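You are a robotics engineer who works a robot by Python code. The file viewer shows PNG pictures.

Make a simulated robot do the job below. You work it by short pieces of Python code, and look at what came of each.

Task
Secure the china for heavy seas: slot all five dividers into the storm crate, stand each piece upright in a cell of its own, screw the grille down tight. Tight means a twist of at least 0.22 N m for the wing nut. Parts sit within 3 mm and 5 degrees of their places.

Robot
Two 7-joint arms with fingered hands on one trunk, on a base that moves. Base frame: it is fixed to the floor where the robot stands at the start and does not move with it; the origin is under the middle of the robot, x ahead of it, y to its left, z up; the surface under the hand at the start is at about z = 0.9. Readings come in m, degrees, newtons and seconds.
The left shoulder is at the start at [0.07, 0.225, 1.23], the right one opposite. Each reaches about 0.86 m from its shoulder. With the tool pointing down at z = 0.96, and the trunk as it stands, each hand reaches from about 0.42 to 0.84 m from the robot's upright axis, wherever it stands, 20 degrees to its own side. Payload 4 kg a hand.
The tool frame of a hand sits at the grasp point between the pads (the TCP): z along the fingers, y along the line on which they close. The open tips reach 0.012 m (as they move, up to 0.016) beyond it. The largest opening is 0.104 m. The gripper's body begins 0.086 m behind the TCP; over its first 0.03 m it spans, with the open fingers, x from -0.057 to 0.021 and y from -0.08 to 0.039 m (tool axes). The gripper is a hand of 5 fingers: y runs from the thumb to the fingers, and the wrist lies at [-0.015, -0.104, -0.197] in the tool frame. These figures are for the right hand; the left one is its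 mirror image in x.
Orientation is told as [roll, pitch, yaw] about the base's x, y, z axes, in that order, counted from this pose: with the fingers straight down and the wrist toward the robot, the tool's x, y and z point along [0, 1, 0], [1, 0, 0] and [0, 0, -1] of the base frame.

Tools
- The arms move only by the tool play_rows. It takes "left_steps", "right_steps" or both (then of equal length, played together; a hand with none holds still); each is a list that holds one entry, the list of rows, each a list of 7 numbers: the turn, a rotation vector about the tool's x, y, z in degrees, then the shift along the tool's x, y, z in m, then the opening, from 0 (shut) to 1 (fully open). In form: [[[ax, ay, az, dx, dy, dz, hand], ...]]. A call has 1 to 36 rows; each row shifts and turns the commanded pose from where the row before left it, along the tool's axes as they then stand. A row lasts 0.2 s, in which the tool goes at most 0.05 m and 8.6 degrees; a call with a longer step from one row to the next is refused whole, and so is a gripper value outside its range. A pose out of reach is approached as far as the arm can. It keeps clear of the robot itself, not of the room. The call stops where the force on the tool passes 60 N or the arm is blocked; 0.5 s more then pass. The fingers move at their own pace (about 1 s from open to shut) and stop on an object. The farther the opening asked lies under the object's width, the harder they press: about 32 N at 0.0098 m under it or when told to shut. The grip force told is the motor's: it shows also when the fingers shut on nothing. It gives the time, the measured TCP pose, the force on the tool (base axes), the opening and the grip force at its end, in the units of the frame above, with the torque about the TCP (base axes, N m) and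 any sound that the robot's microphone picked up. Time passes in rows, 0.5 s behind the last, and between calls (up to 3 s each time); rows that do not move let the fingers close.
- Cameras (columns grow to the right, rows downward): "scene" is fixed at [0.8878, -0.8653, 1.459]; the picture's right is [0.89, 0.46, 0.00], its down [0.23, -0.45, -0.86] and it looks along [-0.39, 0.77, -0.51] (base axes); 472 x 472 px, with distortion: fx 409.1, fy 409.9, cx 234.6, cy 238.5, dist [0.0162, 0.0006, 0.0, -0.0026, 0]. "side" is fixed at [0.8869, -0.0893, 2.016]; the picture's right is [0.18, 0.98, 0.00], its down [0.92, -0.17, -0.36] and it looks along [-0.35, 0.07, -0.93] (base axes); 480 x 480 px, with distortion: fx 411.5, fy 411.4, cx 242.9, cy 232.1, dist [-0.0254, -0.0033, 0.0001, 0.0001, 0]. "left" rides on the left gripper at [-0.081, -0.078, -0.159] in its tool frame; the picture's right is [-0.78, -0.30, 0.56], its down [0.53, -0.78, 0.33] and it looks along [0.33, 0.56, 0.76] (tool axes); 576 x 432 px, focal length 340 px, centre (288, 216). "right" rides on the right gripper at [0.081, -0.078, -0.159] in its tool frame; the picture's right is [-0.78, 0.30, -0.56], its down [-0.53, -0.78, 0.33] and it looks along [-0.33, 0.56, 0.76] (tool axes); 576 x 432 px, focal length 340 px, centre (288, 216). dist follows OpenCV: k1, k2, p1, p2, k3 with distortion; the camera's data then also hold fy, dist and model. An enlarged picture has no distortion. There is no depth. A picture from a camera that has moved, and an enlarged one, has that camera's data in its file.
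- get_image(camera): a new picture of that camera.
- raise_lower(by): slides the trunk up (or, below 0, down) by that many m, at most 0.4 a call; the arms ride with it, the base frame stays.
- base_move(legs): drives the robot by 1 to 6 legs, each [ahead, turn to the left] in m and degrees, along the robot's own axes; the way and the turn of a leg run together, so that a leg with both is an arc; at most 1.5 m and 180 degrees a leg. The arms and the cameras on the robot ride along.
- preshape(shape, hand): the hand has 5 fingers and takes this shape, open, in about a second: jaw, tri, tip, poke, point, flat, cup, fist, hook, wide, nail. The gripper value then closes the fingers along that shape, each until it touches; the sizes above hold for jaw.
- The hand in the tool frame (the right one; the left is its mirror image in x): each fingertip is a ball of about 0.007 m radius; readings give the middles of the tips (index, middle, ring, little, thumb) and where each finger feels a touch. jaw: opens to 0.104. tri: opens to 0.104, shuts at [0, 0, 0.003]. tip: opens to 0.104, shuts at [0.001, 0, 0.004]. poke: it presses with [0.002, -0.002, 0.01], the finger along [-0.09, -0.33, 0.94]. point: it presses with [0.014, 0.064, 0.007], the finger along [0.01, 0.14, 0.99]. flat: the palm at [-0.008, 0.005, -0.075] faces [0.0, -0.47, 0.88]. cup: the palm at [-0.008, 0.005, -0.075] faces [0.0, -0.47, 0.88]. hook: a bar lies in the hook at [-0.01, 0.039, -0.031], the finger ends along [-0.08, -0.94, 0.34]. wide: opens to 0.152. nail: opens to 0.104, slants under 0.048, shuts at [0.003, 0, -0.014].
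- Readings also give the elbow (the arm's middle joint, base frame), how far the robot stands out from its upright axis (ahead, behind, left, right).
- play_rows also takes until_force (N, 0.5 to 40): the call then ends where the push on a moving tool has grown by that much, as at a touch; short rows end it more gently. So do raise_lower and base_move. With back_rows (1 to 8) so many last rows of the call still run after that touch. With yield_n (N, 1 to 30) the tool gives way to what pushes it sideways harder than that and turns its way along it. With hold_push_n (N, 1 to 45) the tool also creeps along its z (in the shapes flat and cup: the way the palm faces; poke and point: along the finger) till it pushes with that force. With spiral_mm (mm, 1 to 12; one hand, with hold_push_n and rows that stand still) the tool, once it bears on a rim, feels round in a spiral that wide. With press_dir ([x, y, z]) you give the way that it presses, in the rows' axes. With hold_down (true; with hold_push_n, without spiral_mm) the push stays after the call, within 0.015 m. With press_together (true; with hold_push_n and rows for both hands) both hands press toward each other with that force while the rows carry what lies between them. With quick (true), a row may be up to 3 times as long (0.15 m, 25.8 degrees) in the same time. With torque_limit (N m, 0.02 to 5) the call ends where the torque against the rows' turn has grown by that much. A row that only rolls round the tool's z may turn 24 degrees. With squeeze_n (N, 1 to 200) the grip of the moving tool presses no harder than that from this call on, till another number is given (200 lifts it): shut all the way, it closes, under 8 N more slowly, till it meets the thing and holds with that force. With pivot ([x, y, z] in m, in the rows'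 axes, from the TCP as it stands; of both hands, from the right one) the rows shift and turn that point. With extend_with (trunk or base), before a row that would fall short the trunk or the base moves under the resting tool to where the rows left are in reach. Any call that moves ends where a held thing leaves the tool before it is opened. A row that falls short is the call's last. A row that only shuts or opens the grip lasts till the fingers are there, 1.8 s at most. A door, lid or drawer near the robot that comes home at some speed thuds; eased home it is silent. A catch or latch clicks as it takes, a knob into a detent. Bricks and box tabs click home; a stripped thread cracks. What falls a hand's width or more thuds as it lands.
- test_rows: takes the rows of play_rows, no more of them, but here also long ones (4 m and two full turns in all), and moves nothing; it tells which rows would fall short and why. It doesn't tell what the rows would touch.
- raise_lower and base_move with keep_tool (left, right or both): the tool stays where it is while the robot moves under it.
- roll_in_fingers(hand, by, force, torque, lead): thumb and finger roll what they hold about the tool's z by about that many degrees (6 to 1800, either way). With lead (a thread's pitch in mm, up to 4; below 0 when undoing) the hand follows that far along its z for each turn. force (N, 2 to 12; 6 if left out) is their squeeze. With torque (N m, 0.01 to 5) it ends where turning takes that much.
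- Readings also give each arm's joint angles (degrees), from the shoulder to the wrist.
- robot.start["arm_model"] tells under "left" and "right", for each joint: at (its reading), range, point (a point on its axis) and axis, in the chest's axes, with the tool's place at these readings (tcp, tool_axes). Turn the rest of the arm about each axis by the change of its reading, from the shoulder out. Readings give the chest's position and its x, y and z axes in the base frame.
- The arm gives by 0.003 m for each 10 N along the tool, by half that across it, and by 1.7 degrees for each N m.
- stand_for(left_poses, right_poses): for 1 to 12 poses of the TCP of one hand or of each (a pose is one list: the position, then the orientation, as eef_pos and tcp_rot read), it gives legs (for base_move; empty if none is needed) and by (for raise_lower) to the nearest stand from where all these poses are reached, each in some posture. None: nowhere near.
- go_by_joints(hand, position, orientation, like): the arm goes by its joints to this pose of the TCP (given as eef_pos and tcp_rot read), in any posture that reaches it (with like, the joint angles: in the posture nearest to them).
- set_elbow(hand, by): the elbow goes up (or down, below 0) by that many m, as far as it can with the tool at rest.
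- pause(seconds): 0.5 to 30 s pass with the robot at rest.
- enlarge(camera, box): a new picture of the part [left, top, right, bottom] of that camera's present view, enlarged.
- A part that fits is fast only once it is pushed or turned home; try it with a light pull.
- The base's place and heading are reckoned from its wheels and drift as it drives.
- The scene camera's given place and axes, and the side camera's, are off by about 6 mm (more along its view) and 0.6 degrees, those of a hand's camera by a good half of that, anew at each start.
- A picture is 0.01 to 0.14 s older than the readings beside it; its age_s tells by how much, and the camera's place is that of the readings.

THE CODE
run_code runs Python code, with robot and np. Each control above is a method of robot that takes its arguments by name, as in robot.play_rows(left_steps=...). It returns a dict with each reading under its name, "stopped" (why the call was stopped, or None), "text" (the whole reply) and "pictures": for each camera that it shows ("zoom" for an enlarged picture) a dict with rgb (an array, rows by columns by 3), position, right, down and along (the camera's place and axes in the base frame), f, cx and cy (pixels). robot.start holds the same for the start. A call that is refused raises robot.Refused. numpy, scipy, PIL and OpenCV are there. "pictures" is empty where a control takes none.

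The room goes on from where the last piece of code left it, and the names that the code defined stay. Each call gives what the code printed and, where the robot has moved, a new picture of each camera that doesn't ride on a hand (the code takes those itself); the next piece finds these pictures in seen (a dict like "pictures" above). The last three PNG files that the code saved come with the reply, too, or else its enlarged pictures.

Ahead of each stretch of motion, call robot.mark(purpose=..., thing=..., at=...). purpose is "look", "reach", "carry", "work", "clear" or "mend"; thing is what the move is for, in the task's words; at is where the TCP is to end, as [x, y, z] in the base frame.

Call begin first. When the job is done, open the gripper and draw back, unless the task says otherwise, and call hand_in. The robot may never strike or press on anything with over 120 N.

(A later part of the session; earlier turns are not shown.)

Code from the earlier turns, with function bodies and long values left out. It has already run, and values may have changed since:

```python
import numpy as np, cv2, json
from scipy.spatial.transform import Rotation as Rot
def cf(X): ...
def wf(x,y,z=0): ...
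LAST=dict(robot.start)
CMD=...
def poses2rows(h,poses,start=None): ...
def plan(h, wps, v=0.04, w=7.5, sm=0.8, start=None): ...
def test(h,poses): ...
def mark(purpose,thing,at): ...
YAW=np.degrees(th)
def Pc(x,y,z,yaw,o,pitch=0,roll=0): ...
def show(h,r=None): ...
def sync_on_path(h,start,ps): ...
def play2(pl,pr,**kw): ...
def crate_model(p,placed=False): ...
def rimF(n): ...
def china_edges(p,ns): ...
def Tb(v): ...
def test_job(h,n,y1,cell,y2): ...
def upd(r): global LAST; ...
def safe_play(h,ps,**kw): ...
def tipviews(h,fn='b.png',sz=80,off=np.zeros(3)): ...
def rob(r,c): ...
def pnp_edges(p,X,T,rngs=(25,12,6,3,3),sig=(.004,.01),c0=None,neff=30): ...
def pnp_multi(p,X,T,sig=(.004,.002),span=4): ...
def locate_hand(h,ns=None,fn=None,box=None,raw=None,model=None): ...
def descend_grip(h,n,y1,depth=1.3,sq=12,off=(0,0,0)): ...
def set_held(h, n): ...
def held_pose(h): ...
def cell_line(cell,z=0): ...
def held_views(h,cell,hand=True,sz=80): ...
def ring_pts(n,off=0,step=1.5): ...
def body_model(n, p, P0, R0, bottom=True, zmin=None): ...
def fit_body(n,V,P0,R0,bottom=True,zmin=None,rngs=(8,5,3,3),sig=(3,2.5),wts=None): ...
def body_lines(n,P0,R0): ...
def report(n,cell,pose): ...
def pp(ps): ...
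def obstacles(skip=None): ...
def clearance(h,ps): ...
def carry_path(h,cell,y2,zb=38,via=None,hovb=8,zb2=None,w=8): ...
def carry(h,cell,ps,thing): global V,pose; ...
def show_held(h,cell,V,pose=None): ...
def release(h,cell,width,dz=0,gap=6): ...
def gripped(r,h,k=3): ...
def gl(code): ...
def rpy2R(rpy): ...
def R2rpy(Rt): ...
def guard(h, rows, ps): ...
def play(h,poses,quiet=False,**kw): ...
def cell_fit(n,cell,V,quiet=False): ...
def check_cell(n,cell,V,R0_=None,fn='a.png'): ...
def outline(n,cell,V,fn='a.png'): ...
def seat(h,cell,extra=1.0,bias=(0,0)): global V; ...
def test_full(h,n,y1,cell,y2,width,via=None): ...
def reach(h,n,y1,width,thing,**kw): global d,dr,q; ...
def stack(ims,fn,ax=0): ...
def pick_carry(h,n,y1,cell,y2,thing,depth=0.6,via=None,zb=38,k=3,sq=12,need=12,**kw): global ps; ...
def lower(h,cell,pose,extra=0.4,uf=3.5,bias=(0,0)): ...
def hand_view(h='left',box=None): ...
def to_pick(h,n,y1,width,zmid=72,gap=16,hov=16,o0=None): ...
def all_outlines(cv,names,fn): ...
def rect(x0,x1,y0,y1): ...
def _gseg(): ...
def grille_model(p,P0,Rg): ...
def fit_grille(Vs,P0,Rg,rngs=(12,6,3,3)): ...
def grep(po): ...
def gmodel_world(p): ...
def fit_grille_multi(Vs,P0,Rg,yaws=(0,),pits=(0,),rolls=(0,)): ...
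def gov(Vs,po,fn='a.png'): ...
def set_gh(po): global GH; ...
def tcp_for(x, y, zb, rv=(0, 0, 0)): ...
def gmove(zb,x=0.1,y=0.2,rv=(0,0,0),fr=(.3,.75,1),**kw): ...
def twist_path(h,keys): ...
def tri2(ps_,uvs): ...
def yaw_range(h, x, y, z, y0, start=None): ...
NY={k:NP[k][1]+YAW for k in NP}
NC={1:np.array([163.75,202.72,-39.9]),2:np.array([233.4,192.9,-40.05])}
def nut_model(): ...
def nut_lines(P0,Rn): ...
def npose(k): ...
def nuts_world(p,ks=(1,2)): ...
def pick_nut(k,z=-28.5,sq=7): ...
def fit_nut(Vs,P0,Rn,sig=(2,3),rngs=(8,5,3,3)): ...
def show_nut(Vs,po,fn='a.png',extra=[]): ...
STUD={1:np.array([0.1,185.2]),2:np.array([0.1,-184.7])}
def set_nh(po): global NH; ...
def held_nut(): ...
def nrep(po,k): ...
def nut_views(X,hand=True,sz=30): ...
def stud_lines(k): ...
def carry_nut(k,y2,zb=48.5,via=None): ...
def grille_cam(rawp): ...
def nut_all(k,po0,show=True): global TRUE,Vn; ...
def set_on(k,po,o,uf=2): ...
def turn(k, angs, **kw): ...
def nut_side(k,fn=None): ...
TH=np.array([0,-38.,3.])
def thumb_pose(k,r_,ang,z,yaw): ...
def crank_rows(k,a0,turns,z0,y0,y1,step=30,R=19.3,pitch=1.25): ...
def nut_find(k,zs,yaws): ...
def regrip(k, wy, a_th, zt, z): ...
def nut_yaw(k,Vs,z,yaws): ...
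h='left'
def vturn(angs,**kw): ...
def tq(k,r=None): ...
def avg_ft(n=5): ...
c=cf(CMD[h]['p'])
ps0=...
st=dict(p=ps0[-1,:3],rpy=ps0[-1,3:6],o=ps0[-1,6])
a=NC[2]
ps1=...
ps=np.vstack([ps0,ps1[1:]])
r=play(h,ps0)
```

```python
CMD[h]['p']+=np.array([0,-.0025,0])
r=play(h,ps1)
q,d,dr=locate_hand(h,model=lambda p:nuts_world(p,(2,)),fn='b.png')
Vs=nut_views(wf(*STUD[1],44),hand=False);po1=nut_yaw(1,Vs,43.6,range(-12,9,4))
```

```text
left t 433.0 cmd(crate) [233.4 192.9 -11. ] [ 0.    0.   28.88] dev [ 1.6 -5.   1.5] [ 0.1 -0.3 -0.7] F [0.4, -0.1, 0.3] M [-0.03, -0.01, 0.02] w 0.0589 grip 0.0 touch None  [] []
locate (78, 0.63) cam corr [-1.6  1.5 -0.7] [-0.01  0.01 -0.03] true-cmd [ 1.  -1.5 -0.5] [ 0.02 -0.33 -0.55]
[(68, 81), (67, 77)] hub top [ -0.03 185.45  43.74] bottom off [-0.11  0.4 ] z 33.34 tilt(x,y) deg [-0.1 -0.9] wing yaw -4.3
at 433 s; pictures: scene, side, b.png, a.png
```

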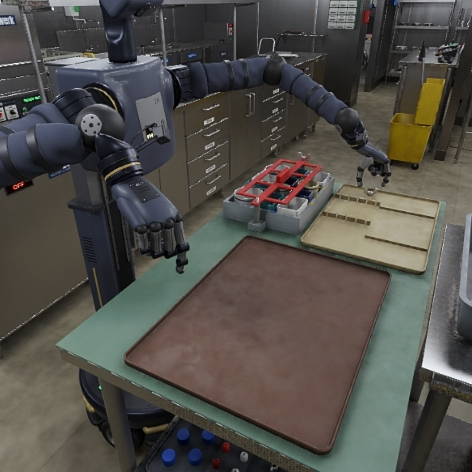

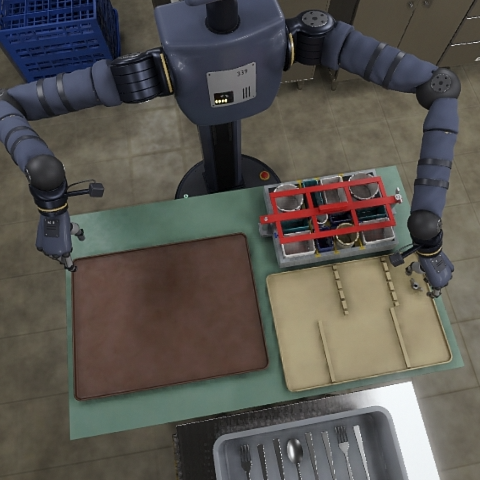

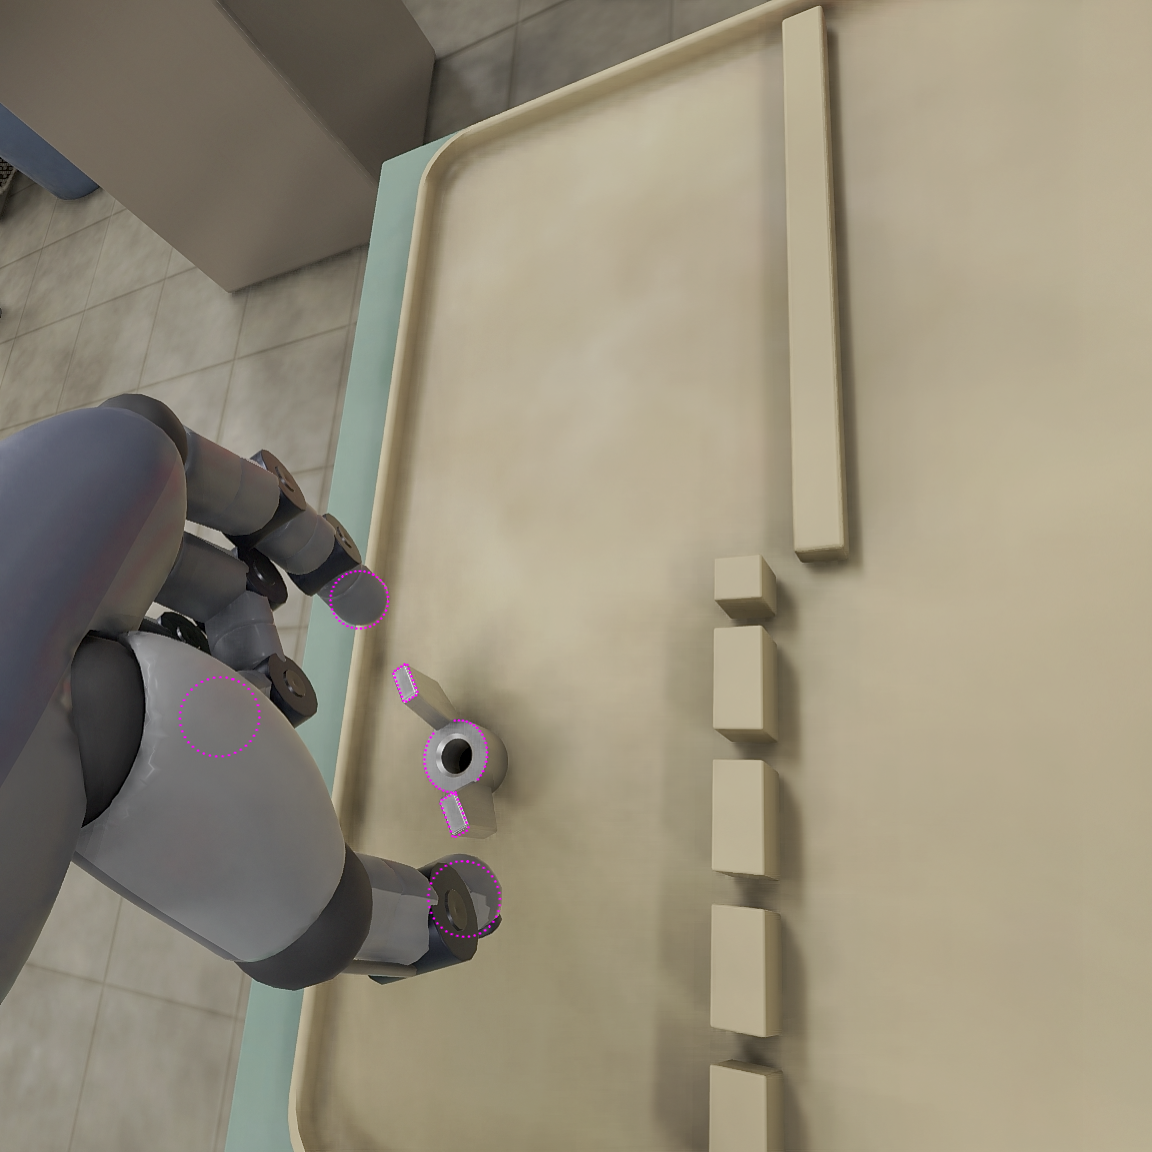

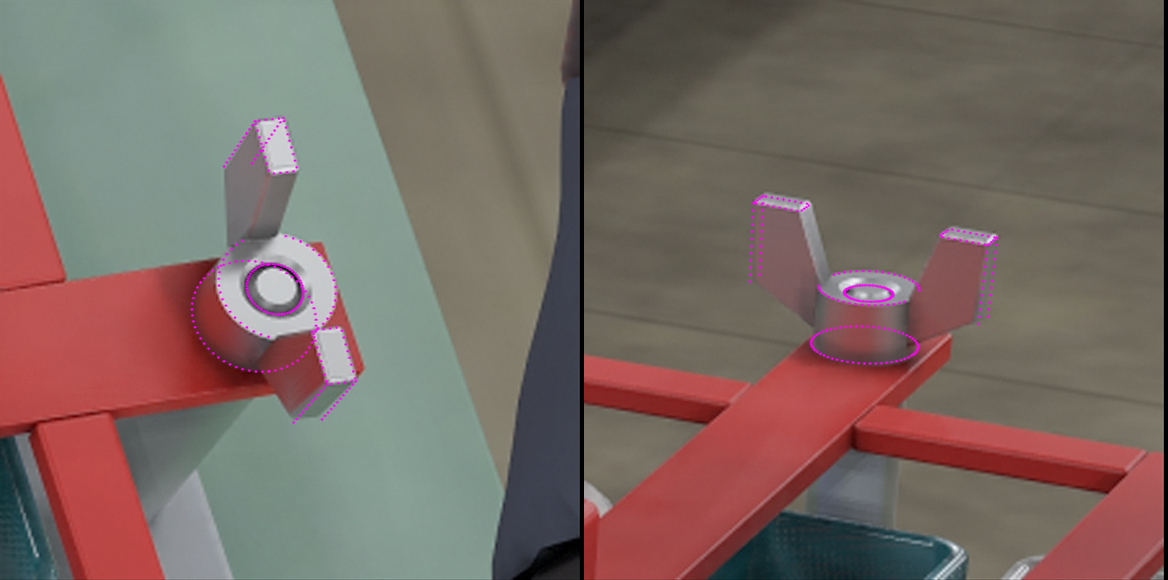

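```python
CMD[h]['p']+=d/1000;CMD[h]['rpy']=CMD[h]['rpy']+[0,0,-.55]
r=pick_nut(2)
Vn=nut_views(wf(*NC[2]));po,v_,st=fit_nut(Vn[:2],*npose(2));print(v_.round(2),st);set_nh(po);print(NH['p']*1000,np.degrees(Rot.from_matrix(NH['R']).as_rotvec()))
show_nut(Vn,po)
```

```text
left t 434.3 cmd(crate) [233.8 193.1 -28.5] [ 0.    0.   28.88] dev [ 0.2 -2.8  1.4] [ 0.1 -0.3  0. ] F [0.0, -0.1, 0.1] M [-0.01, 0.03, -0.02] w 0.0544 grip 0.0 touch None  [] []
left t 435.8 cmd(crate) [233.8 193.1 -28.5] [ 0.    0.   28.88] dev [ 0.3 -2.9  1.5] [ 0.1 -0.3  0. ] F [0.2, 0.2, 0.1] M [0.04, 0.01, 0.01] w 0.0394 grip 6.9 touch [[0.0006, 0.0214, 0.0035], None, None, None, [0.0003, -0.0229, 0.0019]]  [('left_mean force', [0.08, 0.09, 0.04])] []
[[0.0002, 0.0246, 0.0048], [0.0089, -0.0038, -0.0527], [0.0261, -0.0072, -0.0612], [0.0357, -0.007, -0.0657], [-0.0005, -0.028, 0.0036]]
[-0.86 -0.21  0.31  0.75  0.68  0.49] [(55, 73), (57, 72)]
[ 0.2321 -1.3544 11.2437] [-127.211  -126.1248    0.8379]
at 436 s; pictures: scene, side, a.png
```

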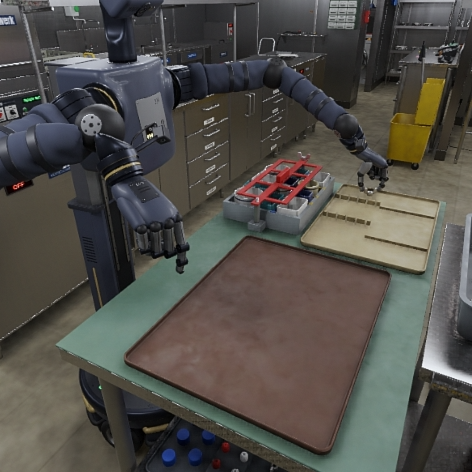

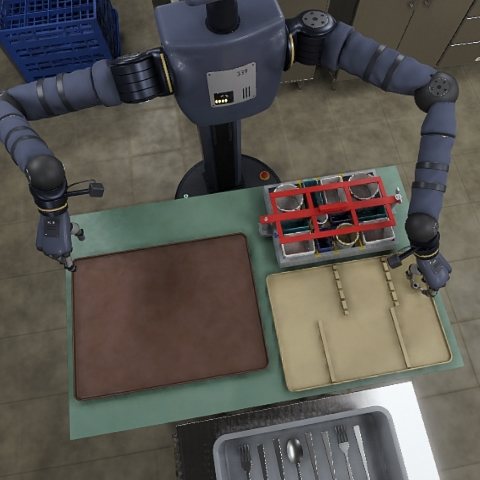

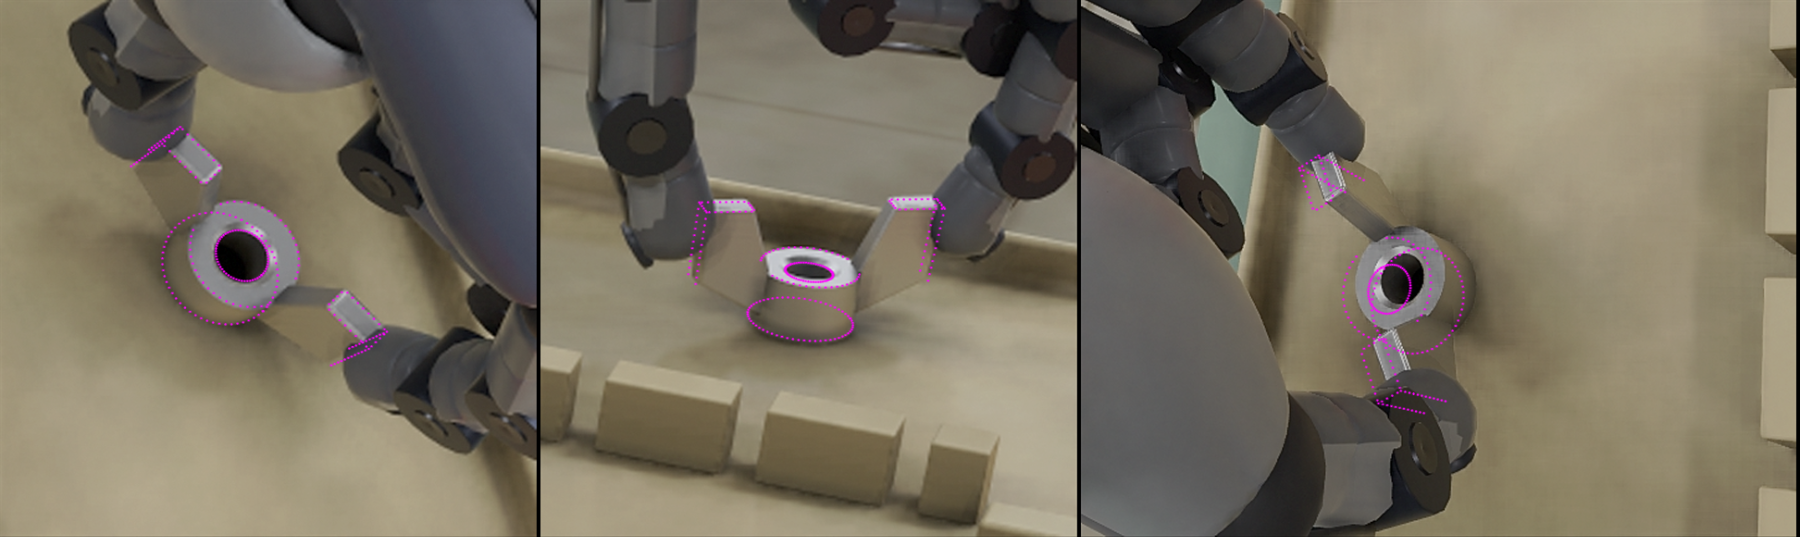

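```python
ps=carry_nut(2,75.,via=(95,-40,95));pp(ps);t=test(h,ps);print(t[:400])
rows=np.array(poses2rows(h,ps));print(np.linalg.norm(rows[:,:3],axis=1).max(),np.linalg.norm(rows[:,3:6],axis=1).max())
```

```text
[[ 233.83  193.14  -26.08    0.      0.     28.88    0.  ]
 [ 233.7   192.93  -16.28    0.      0.     29.17    0.  ]
 [ 233.16  192.07    3.99    0.      0.     30.34    0.  ]
 [ 231.31  189.07   30.08    0.      0.     32.5     0.  ]
 [ 225.14  179.11   55.14    0.      0.     35.78    0.  ]
 [ 213.64  160.39   75.92    0.      0.     39.99    0.  ]
 [ 197.71  133.91   87.97    0.      0.     44.      0.  ]
 [ 178.45  101.39   91.37    0.      0.     47.48    0.  ]
 [ 158.24   67.14   92.27    0.      0.     50.79    0.  ]
 [ 138.01   32.87   93.14    0.      0.     54.11    0.  ]
 [ 117.82   -1.3    93.99    0.      0.     57.42    0.  ]
 [  98.18  -33.88   94.37    0.      0.     60.61    0.  ]
 [  79.77  -62.92   93.73    0.      0.     63.55    0.  ]
 [  62.14  -89.73   92.44    0.      0.     66.33    0.  ]
 [  44.61 -116.28   91.07    0.      0.     69.08    0.  ]
 [  27.21 -142.61   89.64    0.      0.     71.81    0.  ]
 [  12.38 -165.16   86.94    0.      0.     73.98    0.  ]
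 [   3.89 -178.29   81.57    0.      0.     74.9     0.  ]
 [   1.1  -182.72   75.31    0.      0.     75.      0.  ]
 [   0.66 -183.44   71.33    0.      0.     75.      0.  ]
 [   0.66 -183.44   70.14    0.      0.     75.      0.  ]]
every row is in reach
left fingertips at the last pose, as now bent (base frame): [[0.481, 0.074, 1.021], [0.464, 0.048, 1.078], [0.448, 0.049, 1.086], [0.437, 0.052, 1.091], [0.467, 0.022, 1.022]]
4.206659005704881 0.03980363375628126
at 436 s; pictures: scene, side
```

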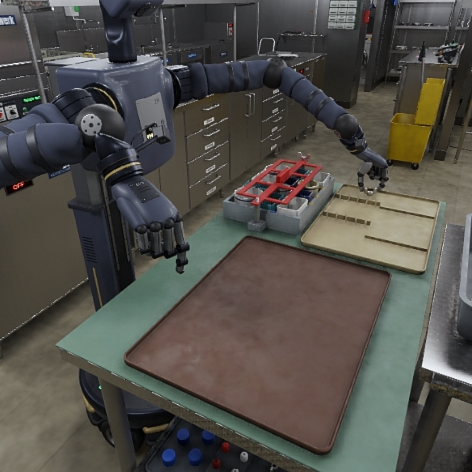

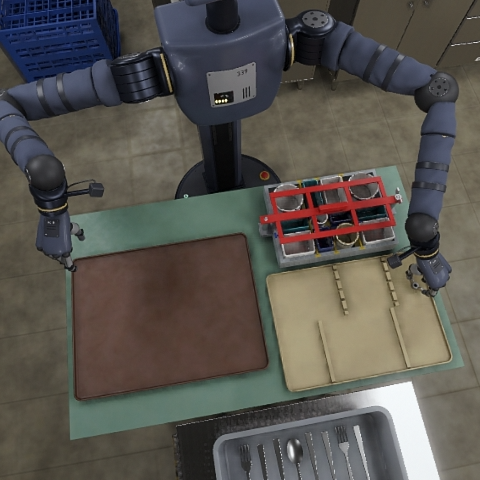

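```python
mark('carry','wing nut 2',ps[-1,:3])
r=safe_play(h,ps);print(r['left_fingertips'])
po,o=nut_all(2,held_nut())
```

```text
left t 440.5 cmd(crate) [   0.7 -183.4   70.1] [ 0.  0. 75.] dev [ 0.6 -3.6  0.8] [-0.  -0.1  0.2] F [-0.4, -0.5, 0.1] M [-0.02, -0.02, 0.01] w 0.0385 grip 7.1 touch [[-0.0001, 0.0219, 0.003], None, None, None, [0.0005, -0.0227, 0.003]]  [] []
[[0.0002, 0.0246, 0.0048], [0.009, -0.0018, -0.0593], [0.0252, -0.0034, -0.0662], [0.0373, -0.005, -0.07], [-0.0005, -0.028, 0.0036]]
hand (508, 0.61) [-0.7  0.9  0.8] true tcp [   0.36 -185.59   70.85] [-0.02 -0.18 75.17] cmd [   0.66 -183.44   70.14]
[(62, 70), (50, 63), (58, 76)] hub top [  -0.45 -185.64   57.02] bottom off [-0.73 -0.78] z 46.63 tilt(x,y) deg [ 1.  -0.9] wing yaw 75.7
at 441 s; pictures: scene, side, a.png
```

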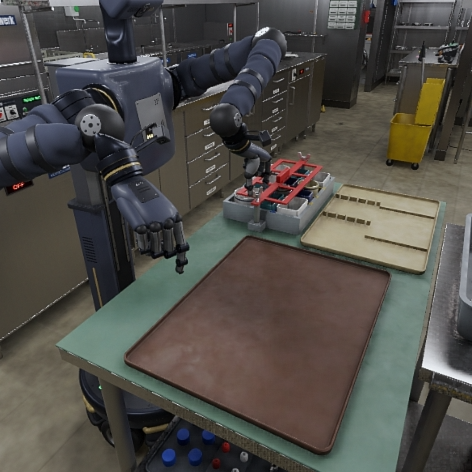

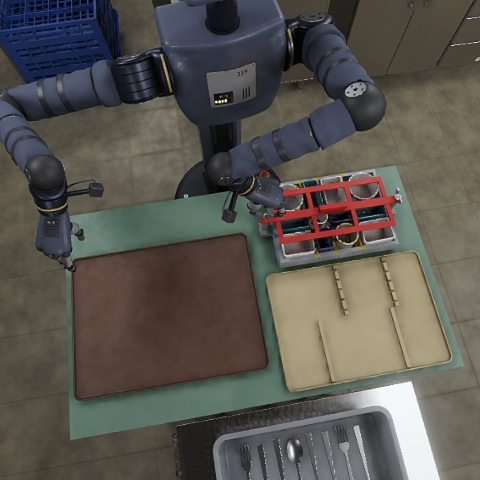

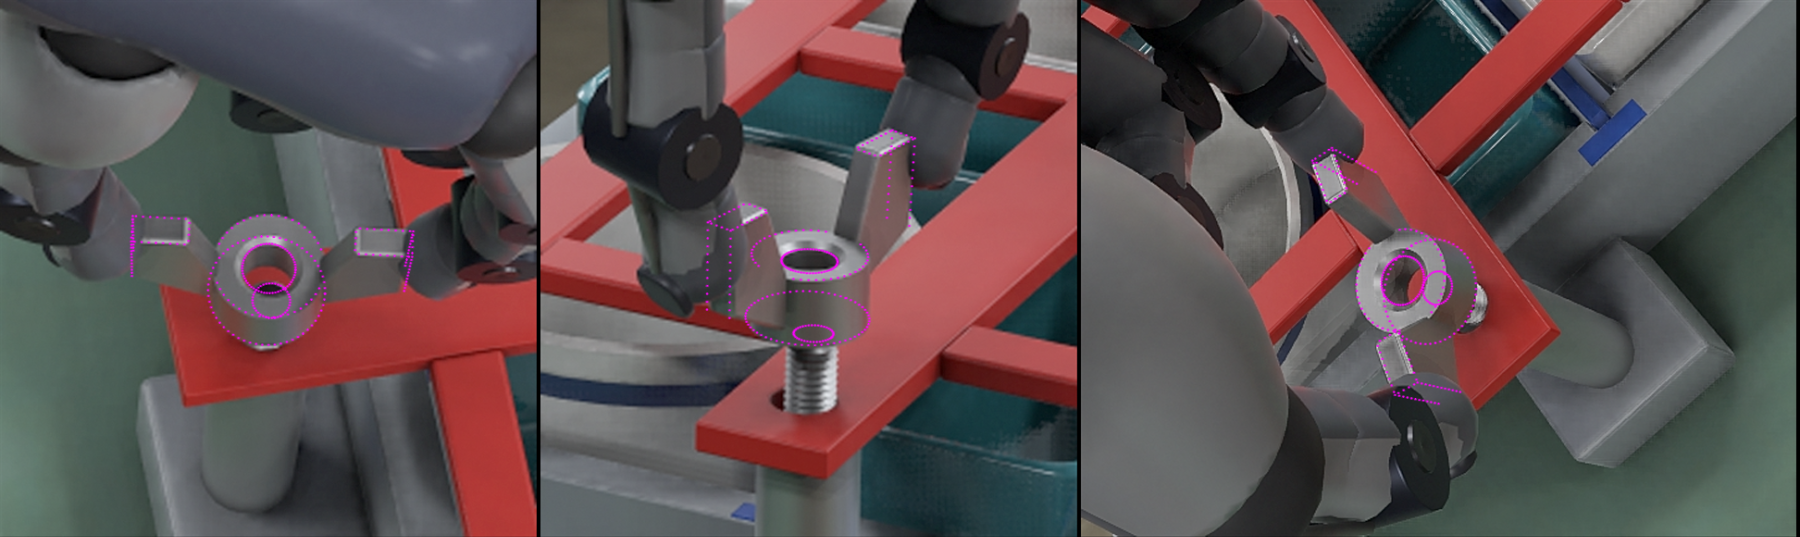

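```python
r=set_on(2,po,o)
po,o=nut_all(2,held_nut())
```

```text
left t 443.2 cmd(crate) [   1.1 -184.8   63.3] [ 0.  0. 75.] dev [ 0.7 -0.7 -1.2] [ 0.1 -0.1  0.2] F [0.1, -0.8, -0.5] M [0.02, 0.03, -0.05] w 0.0384 grip 7.0 touch [[0.0003, 0.0206, 0.0046], None, None, None, [0.001, -0.0228, 0.0029]] | STOP stopped in row 9 (left hand): the force on the tool changed by as much as was asked; the commanded pose now lies on the row's line, as far along as the tool got [] []
hand (466, 0.57) [-1.3  0.1  1.1] true tcp [   0.8  -184.81   63.21] [-0.13 -0.15 75.13] cmd [   1.09 -184.81   63.32]
[(60, 71), (48, 52), (59, 76)] hub top [  -0.19 -184.93   48.96] bottom off [-0.51 -0.23] z 38.56 tilt(x,y) deg [ 1.3 -0. ] wing yaw 75.2
at 450 s; pictures: scene, side, a.png
```

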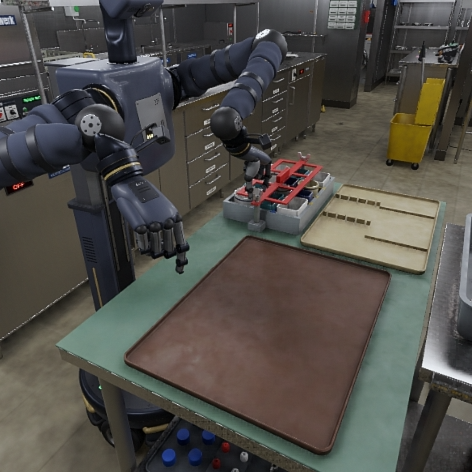

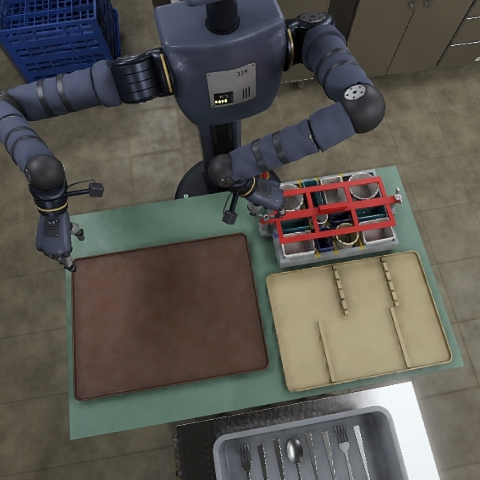

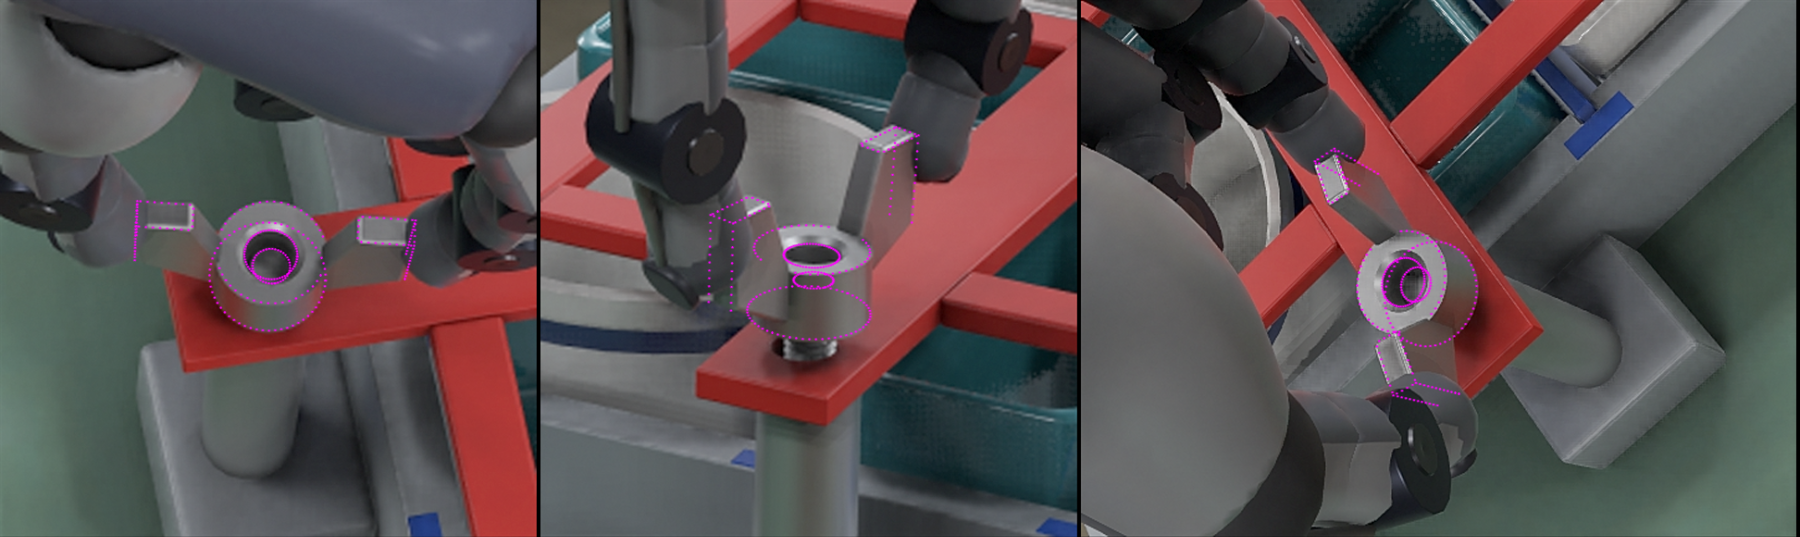

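```python
CMD[h]['p']=TRUE[0].copy();set_nh(po)
mark('work','wing nut 2',wf(*STUD[2],62))
r=turn(2,[4,8,12,15]+[17]*12+[12],hold_push_n=3,torque_limit=0.17)
print(r['left_fingertips'],r["left joints allow a turn about the tool's z of"])
po,o=nut_all(2,held_nut())
```

```text
turned 255.0 pivot [ 0.71 -0.07  0.  ]
left t 454.8 cmd(crate) [   0.  -184.    60.9] [   0.    0. -180.] dev [ 0.2 -1.3 -1.1] [-0.2  0.2  0.2] F [1.1, -0.6, 2.2] M [-0.02, -0.01, 0.09] w 0.0375 grip 6.7 touch [[-0.0004, 0.0216, 0.004], None, None, None, [-0.0005, -0.0221, 0.0022]]  [] []
[[0.0011, 0.026, 0.0034], [0.009, -0.0018, -0.0593], [0.0252, -0.0034, -0.0662], [0.0373, -0.005, -0.07], [0.0004, -0.0273, 0.0028]] [70.0, -110.0]
hand (318, 0.59) [-1.5  0.6  0.5] true tcp [   0.26 -183.82   60.43] [   0.27   -0.11 -179.84] cmd [   0.02 -183.99   60.91]
[(4, 5), (40, 49), (53, 64)] hub top [  -0.42 -185.79   47.48] bottom off [-0.41 -2.07] z 37.13 tilt(x,y) deg [-0.6  5.4] wing yaw 179.4
at 462 s; pictures: scene, side, a.png
```

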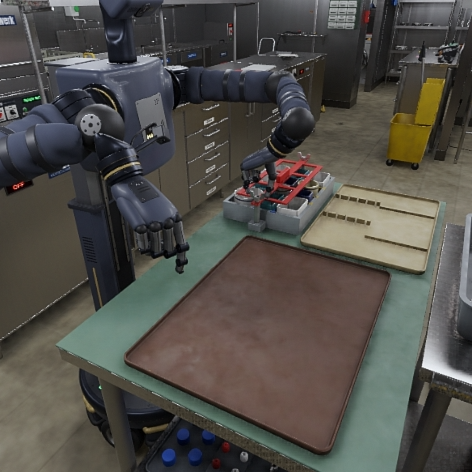

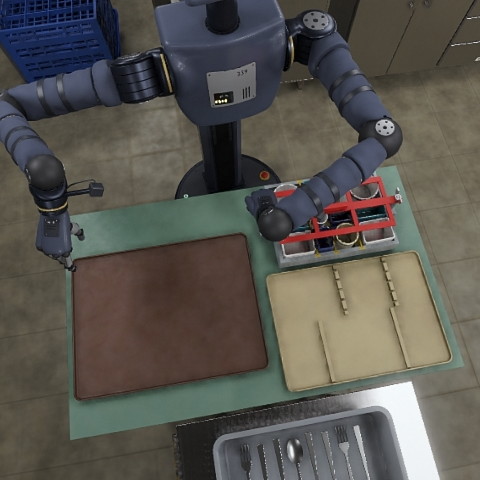

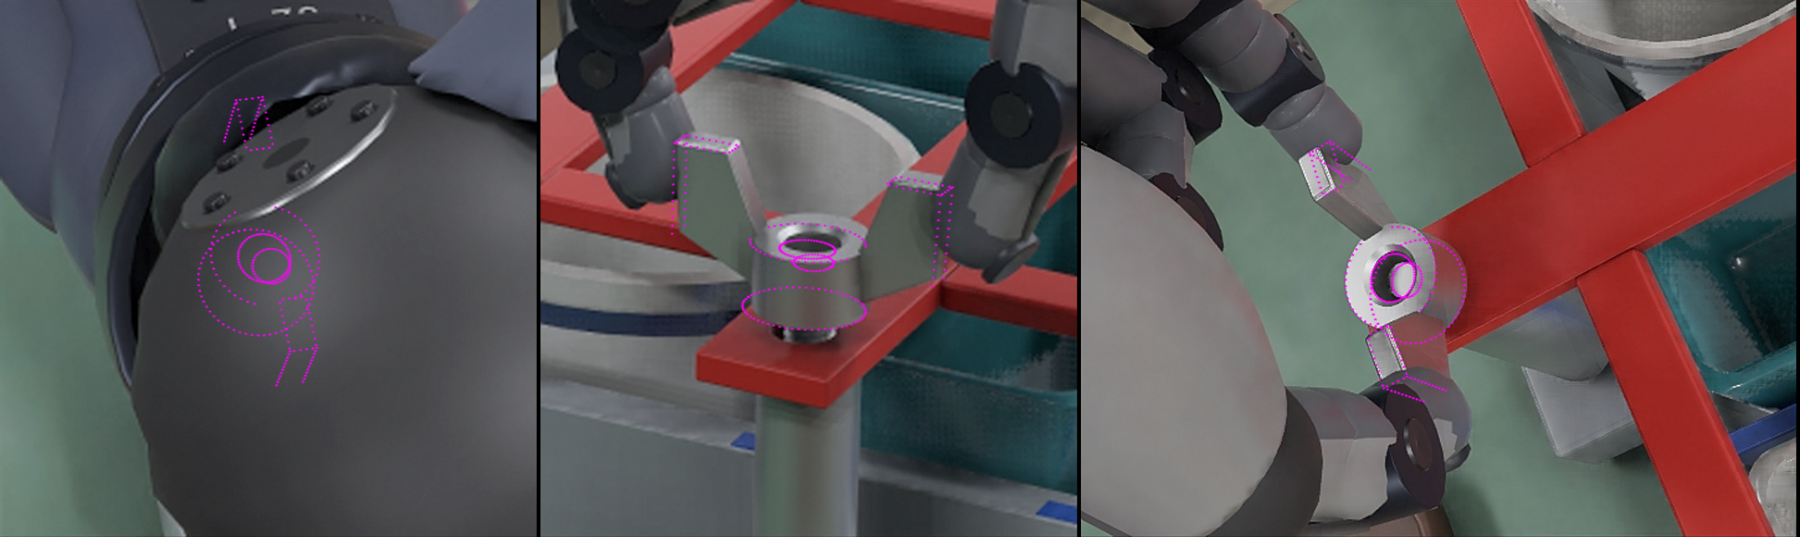

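```python
for z in (47.6,48.2,48.8):
    po,v_,st=fit_nut(Vn[1:],wf(*STUD[2],z),Rot.from_euler('z',-179.5,degrees=True).as_matrix(),sig=(.6,1),rngs=(5,3,3));print(st,end=' ');nrep(po,2)
show_nut(Vn[1:],po)
im=nut_side(2,fn='b.png');print(TH)
```

```text
[(61, 65), (59, 69)] hub top [  -0.09 -185.08   48.16] bottom off [-0.2  -0.23] z 37.76 tilt(x,y) deg [ 0.  -0.8] wing yaw -177.8
[(63, 67), (59, 74)] hub top [  -0.08 -185.1    48.18] bottom off [-0.18 -0.27] z 37.78 tilt(x,y) deg [ 0.  -0.7] wing yaw -177.8
[(60, 65), (60, 80)] hub top [  -0.05 -185.14   48.22] bottom off [-0.17 -0.34] z 37.82 tilt(x,y) deg [ 0.1 -0.5] wing yaw -177.9
[  0. -38.   3.]
at 465 s; pictures: a.png, b.png
```

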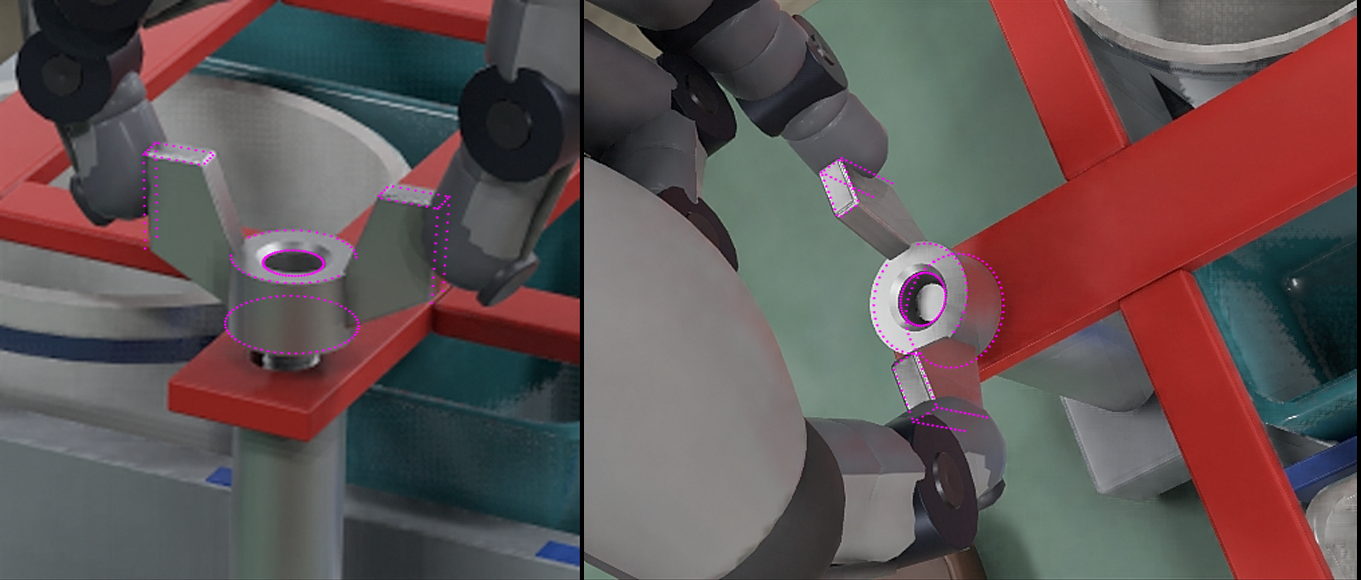

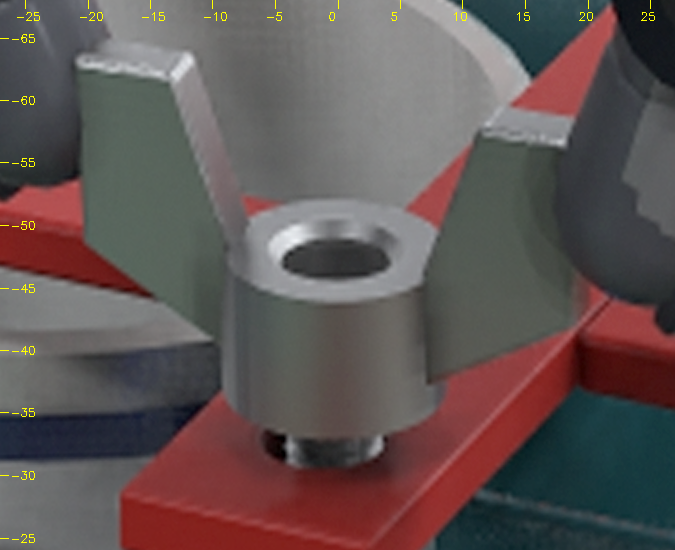

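```python
CMD[h]['p']=TRUE[0]-[0,0,.0006];c=cf(CMD[h]['p']);w0=3.0;zt=55.2;Y0=-180.;Y1=76.;NT_=3.4;nrow=41
yw=lambda i:Y0+(Y1-Y0)*(i+4)/(nrow+4)
op=np.r_[CMD[h]['p'],0,0,-180,62/104]
ent=[op]+[thumb_pose(2,r_,w0+a_,z_,yw(i-4)) for i,(r_,a_,z_) in enumerate([(36,10,56.3),(31,30,55.8),(24,47,zt),(19.5,45,zt),(19.3,28,zt)])]
crk=[thumb_pose(2,19.3,w0+28-NT_*360*i/nrow,zt-1.25*NT_*i/nrow,yw(i)) for i in range(1,nrow+1)]
psA=np.array(ent+crk[:24]);psB=np.array(crk[24:]);rows=np.array(poses2rows(h,np.vstack([psA,psB])))
print(np.linalg.norm(rows[:,:3],axis=1).max(),np.linalg.norm(rows[:,3:6],axis=1).max());pp(psA[:8]);print(test(h,psA)[:200])
r=play(h,[op])
if abs(r['left_width']-.062)<.004:
    r=safe_play(h,psA[1:])
    aw=w0-NT_*360*24/nrow+YAW;print('expected wing',aw%180)
    Vs=nut_views(wf(*STUD[2],46),hand=False);po=nut_yaw(2,Vs,45.7,aw+np.arange(-20,41,10))
```

```text
5.688888888888914 0.01371404039611384
[[   0.26 -183.82   59.83    0.      0.   -180.      0.6 ]
 [  -2.82 -177.15   59.3     0.      0.   -180.      0.6 ]
 [ -11.66 -172.13   58.8     0.      0.   -174.31    0.6 ]
 [ -21.61 -174.35   58.2     0.      0.   -168.62    0.6 ]
 [ -23.01 -181.89   58.2     0.      0.   -162.93    0.6 ]
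 [ -18.18 -189.96   58.2     0.      0.   -157.24    0.6 ]
 [ -13.75 -202.9    58.1     0.      0.   -151.56    0.6 ]
 [ -14.11 -215.75   57.99    0.      0.   -145.87    0.6 ]]
every row is in reach
left fingertips at the last pose, as now bent (base frame): [[0.551, 0.039, 1.006], [0.527, 0.057, 1.069], [0.531, 0.072, 1.076], [0.534, 0.084, 1.081], [0.501, 0.057, 1.007]]
left t 470.5 cmd(crate) [   0.3 -183.8   59.8] [   0.    0. -180.] dev [ 1.2 -2.  -1.2] [ 0.  -0.2  0.1] F [1.0, -0.4, 0.6] M [0.01, -0.02, 0.01] w 0.0609 grip 0.1 touch None  [('left_mean force', [-0.14, 0.16, 0.33])] []
left t 476.8 cmd(crate) [  51.7 -186.7   55.7] [  0.     0.   -20.71] dev [ 0.8 -0.6 -0.3] [-0.  -0.3  0.3] F [-2.1, 1.8, -0.2] M [-0.02, 0.01, -0.08] w 0.0644 grip 0.0 touch [None, None, None, None, [-0.0034, -0.0375, 0.0028]]  [] []
expected wing 5.6821951219511675
[(31, 31), (66, 69)] hub top [   0.24 -185.36   45.83] bottom off [ 0.14 -0.48] z 35.44 tilt(x,y) deg [ 0. -1.] wing yaw 16.5
at 478 s; pictures: scene, side, a.png
```

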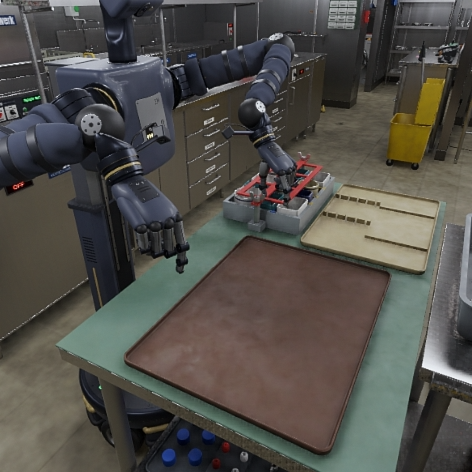

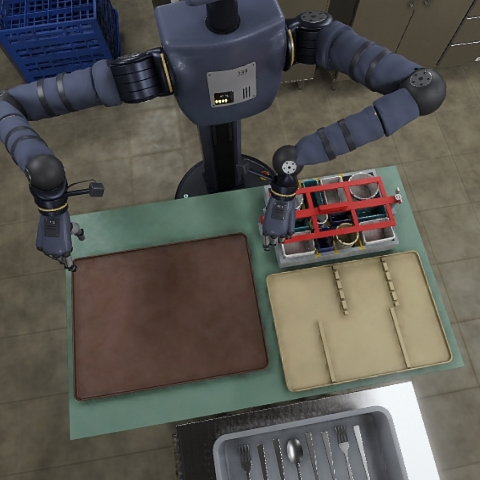

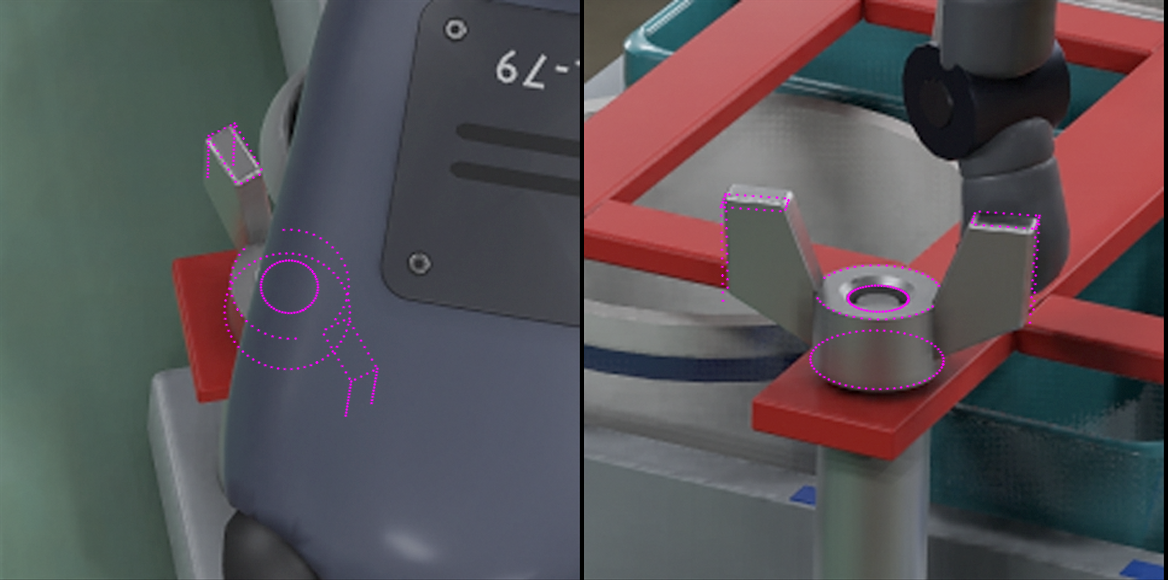

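```python
r=safe_play(h,psB)
aw=w0-NT_*360+YAW;print('expected wing',aw%180,r['left_fingertips'])
Vs=nut_views(wf(*STUD[2],44),hand=False);po=nut_yaw(2,Vs,44.0,aw+np.arange(-20,41,10))
po,o=nut_all(2,po)
```

```text
left t 485.2 cmd(crate) [   1.2 -165.5   53.9] [ 0.  0. 76.] dev [ 1.1 -1.8 -0.4] [ 0.1 -0.4  0.1] F [2.8, -0.3, 0.3] M [0.02, 0.01, 0.09] w 0.0633 grip 0.0 touch [None, None, None, None, [0.0019, -0.04, 0.0005]]  [] []
expected wing 38.17000000000007 [[-0.0006, 0.0382, 0.0051], [0.009, -0.0031, -0.0476], [0.025, -0.0072, -0.0552], [0.0356, -0.0086, -0.0625], [-0.0038, -0.0405, 0.0037]]
[(46, 58), (52, 59)] hub top [   0.02 -184.74   43.87] bottom off [-0.13  0.1 ] z 33.48 tilt(x,y) deg [ 0.3 -0.8] wing yaw -122.6
hand (445, 0.63) [-0.9  1.3  1. ] true tcp [   2.32 -166.16   53.95] [-0.29 -0.25 76.32] cmd [   1.22 -165.47   53.95]
[(58, 63), (47, 58), (55, 64)] hub top [  -0.08 -184.91   43.9 ] bottom off [-0.48  0.05] z 33.5 tilt(x,y) deg [ 1.6 -1.4] wing yaw -125.2
at 486 s; pictures: scene, side, a.png
```

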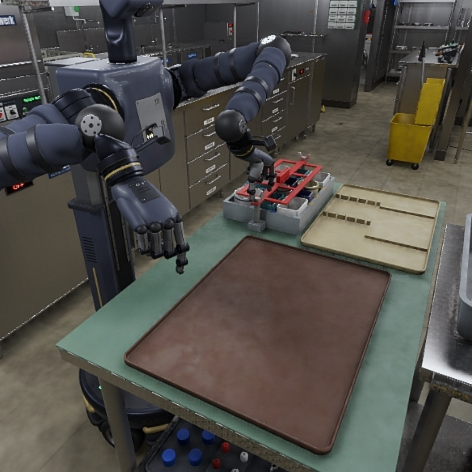

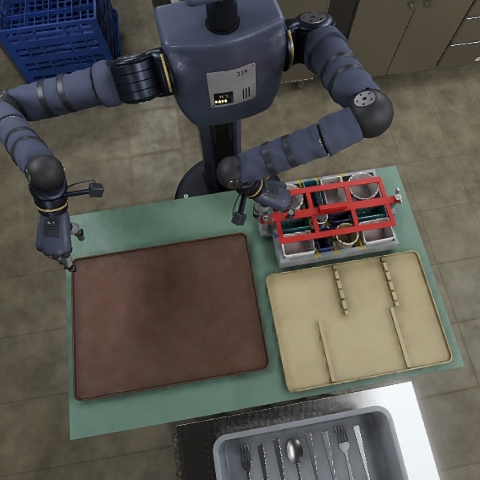

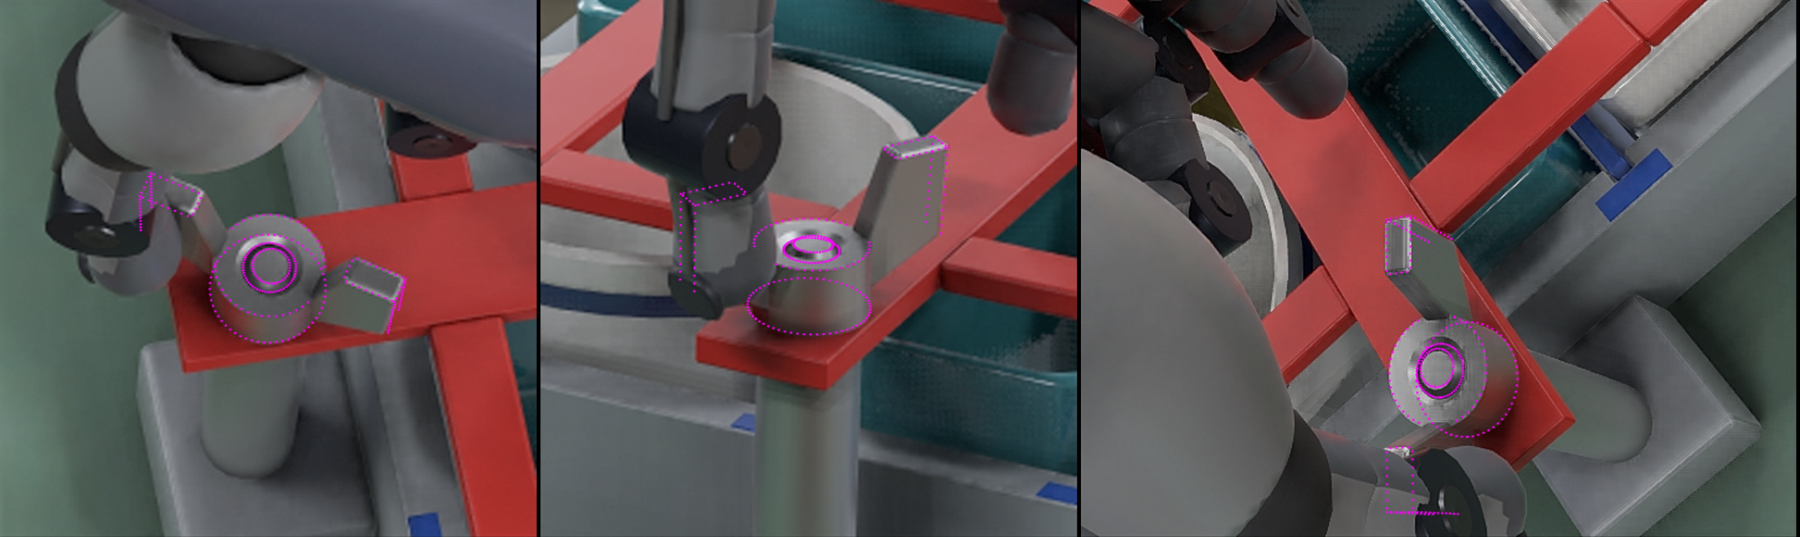

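```python
print(LAST["left joints allow a turn about the tool's z of"])
CMD[h]['p']=wf(1.9,-166.1,53.95)
def thp(k,r_,ang,z,yaw,o,pitch=0):
    X=wf(STUD[k][0]+r_*np.cos(np.radians(ang)),STUD[k][1]+r_*np.sin(np.radians(ang)),z);u=rpy2R([0,0,yaw])[:,1];return np.r_[X+u*(o/2+7)/1000,0,pitch,yaw,o/104]
ps=np.array([thp(2,20.5,-107,53.3,78,56,-.2),thp(2,21,-101,52,80.5,47,-.5),thp(2,21,-97,50.5,82.5,38,-.9),thp(2,20.3,-95.5,49.2,83.5,29,-1.3),thp(2,18.2,-95.2,48.6,84,22.4,-1.5)])
pp(ps)
mark('reach','wing nut 2',wf(*STUD[2],48.6))
r=safe_play(h,ps)
if r and not r['stopped']:
    print(r['left_fingertips']);g=ps[-1].copy();g[6]=0
    r=play(h,[g,g],squeeze_n=12);print(r['left_fingertips'])
    po,o=nut_all(2,(wf(*STUD[2],43.8),Rot.from_euler('z',52,degrees=True).as_matrix()))
```

```text
[130.0, -30.0]
[[   0.89 -169.97   53.3     0.     -0.2    78.      0.54]
 [   0.69 -175.16   52.      0.     -0.5    80.5     0.45]
 [   0.56 -179.72   50.5     0.     -0.9    82.5     0.37]
 [   0.28 -183.51   49.2     0.     -1.3    83.5     0.28]
 [   0.09 -184.7    48.6     0.     -1.5    84.      0.22]]
left t 487.2 cmd(crate) [   0.1 -184.7   48.6] [ 0.  -1.5 84. ] dev [ 0.5 -0.2 -0.9] [ 0.1 -0.2  0.1] F [0.0, -1.6, 0.0] M [0.01, -0.03, 0.04] w 0.0239 grip 0.1 touch [None, None, None, None, [0.005, -0.0155, 0.0029]]  [] []
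[[0.0006, 0.0182, 0.0037], [0.0092, -0.0046, -0.0484], [0.0258, -0.0071, -0.0557], [0.0356, -0.0086, -0.0625], [-0.0006, -0.0191, 0.0028]]
left t 488.7 cmd(crate) [   0.1 -184.7   48.6] [ 0.  -1.5 84. ] dev [ 0.1 -0.2 -1. ] [-0.1 -0.2  0.2] F [-0.7, 0.0, 0.8] M [0.01, 0.01, 0.08] w 0.0133 grip 5.6 touch [[-0.0017, 0.0083, 0.0041], None, None, None, [0.0005, -0.0104, 0.0038]]  [('left_mean force', [-0.78, -0.06, 0.21])] []
[[-0.0009, 0.0113, 0.0039], [0.0091, -0.0028, -0.0551], [0.0252, -0.0081, -0.0631], [0.0359, -0.007, -0.0681], [-0.0009, -0.0158, 0.0027]]
hand (429, 0.63) [-1.8  0.7  0.6] true tcp [  -0.38 -183.93   47.84] [-0.25 -1.52 84.2 ] cmd [   0.09 -184.7    48.6 ]
[(54, 56), (35, 39), (43, 47)] hub top [  -0.03 -185.11   44.11] bottom off [-0.53 -0.18] z 33.72 tilt(x,y) deg [ 2.2 -1.2] wing yaw 50.6
at 489 s; pictures: scene, side, a.png
```

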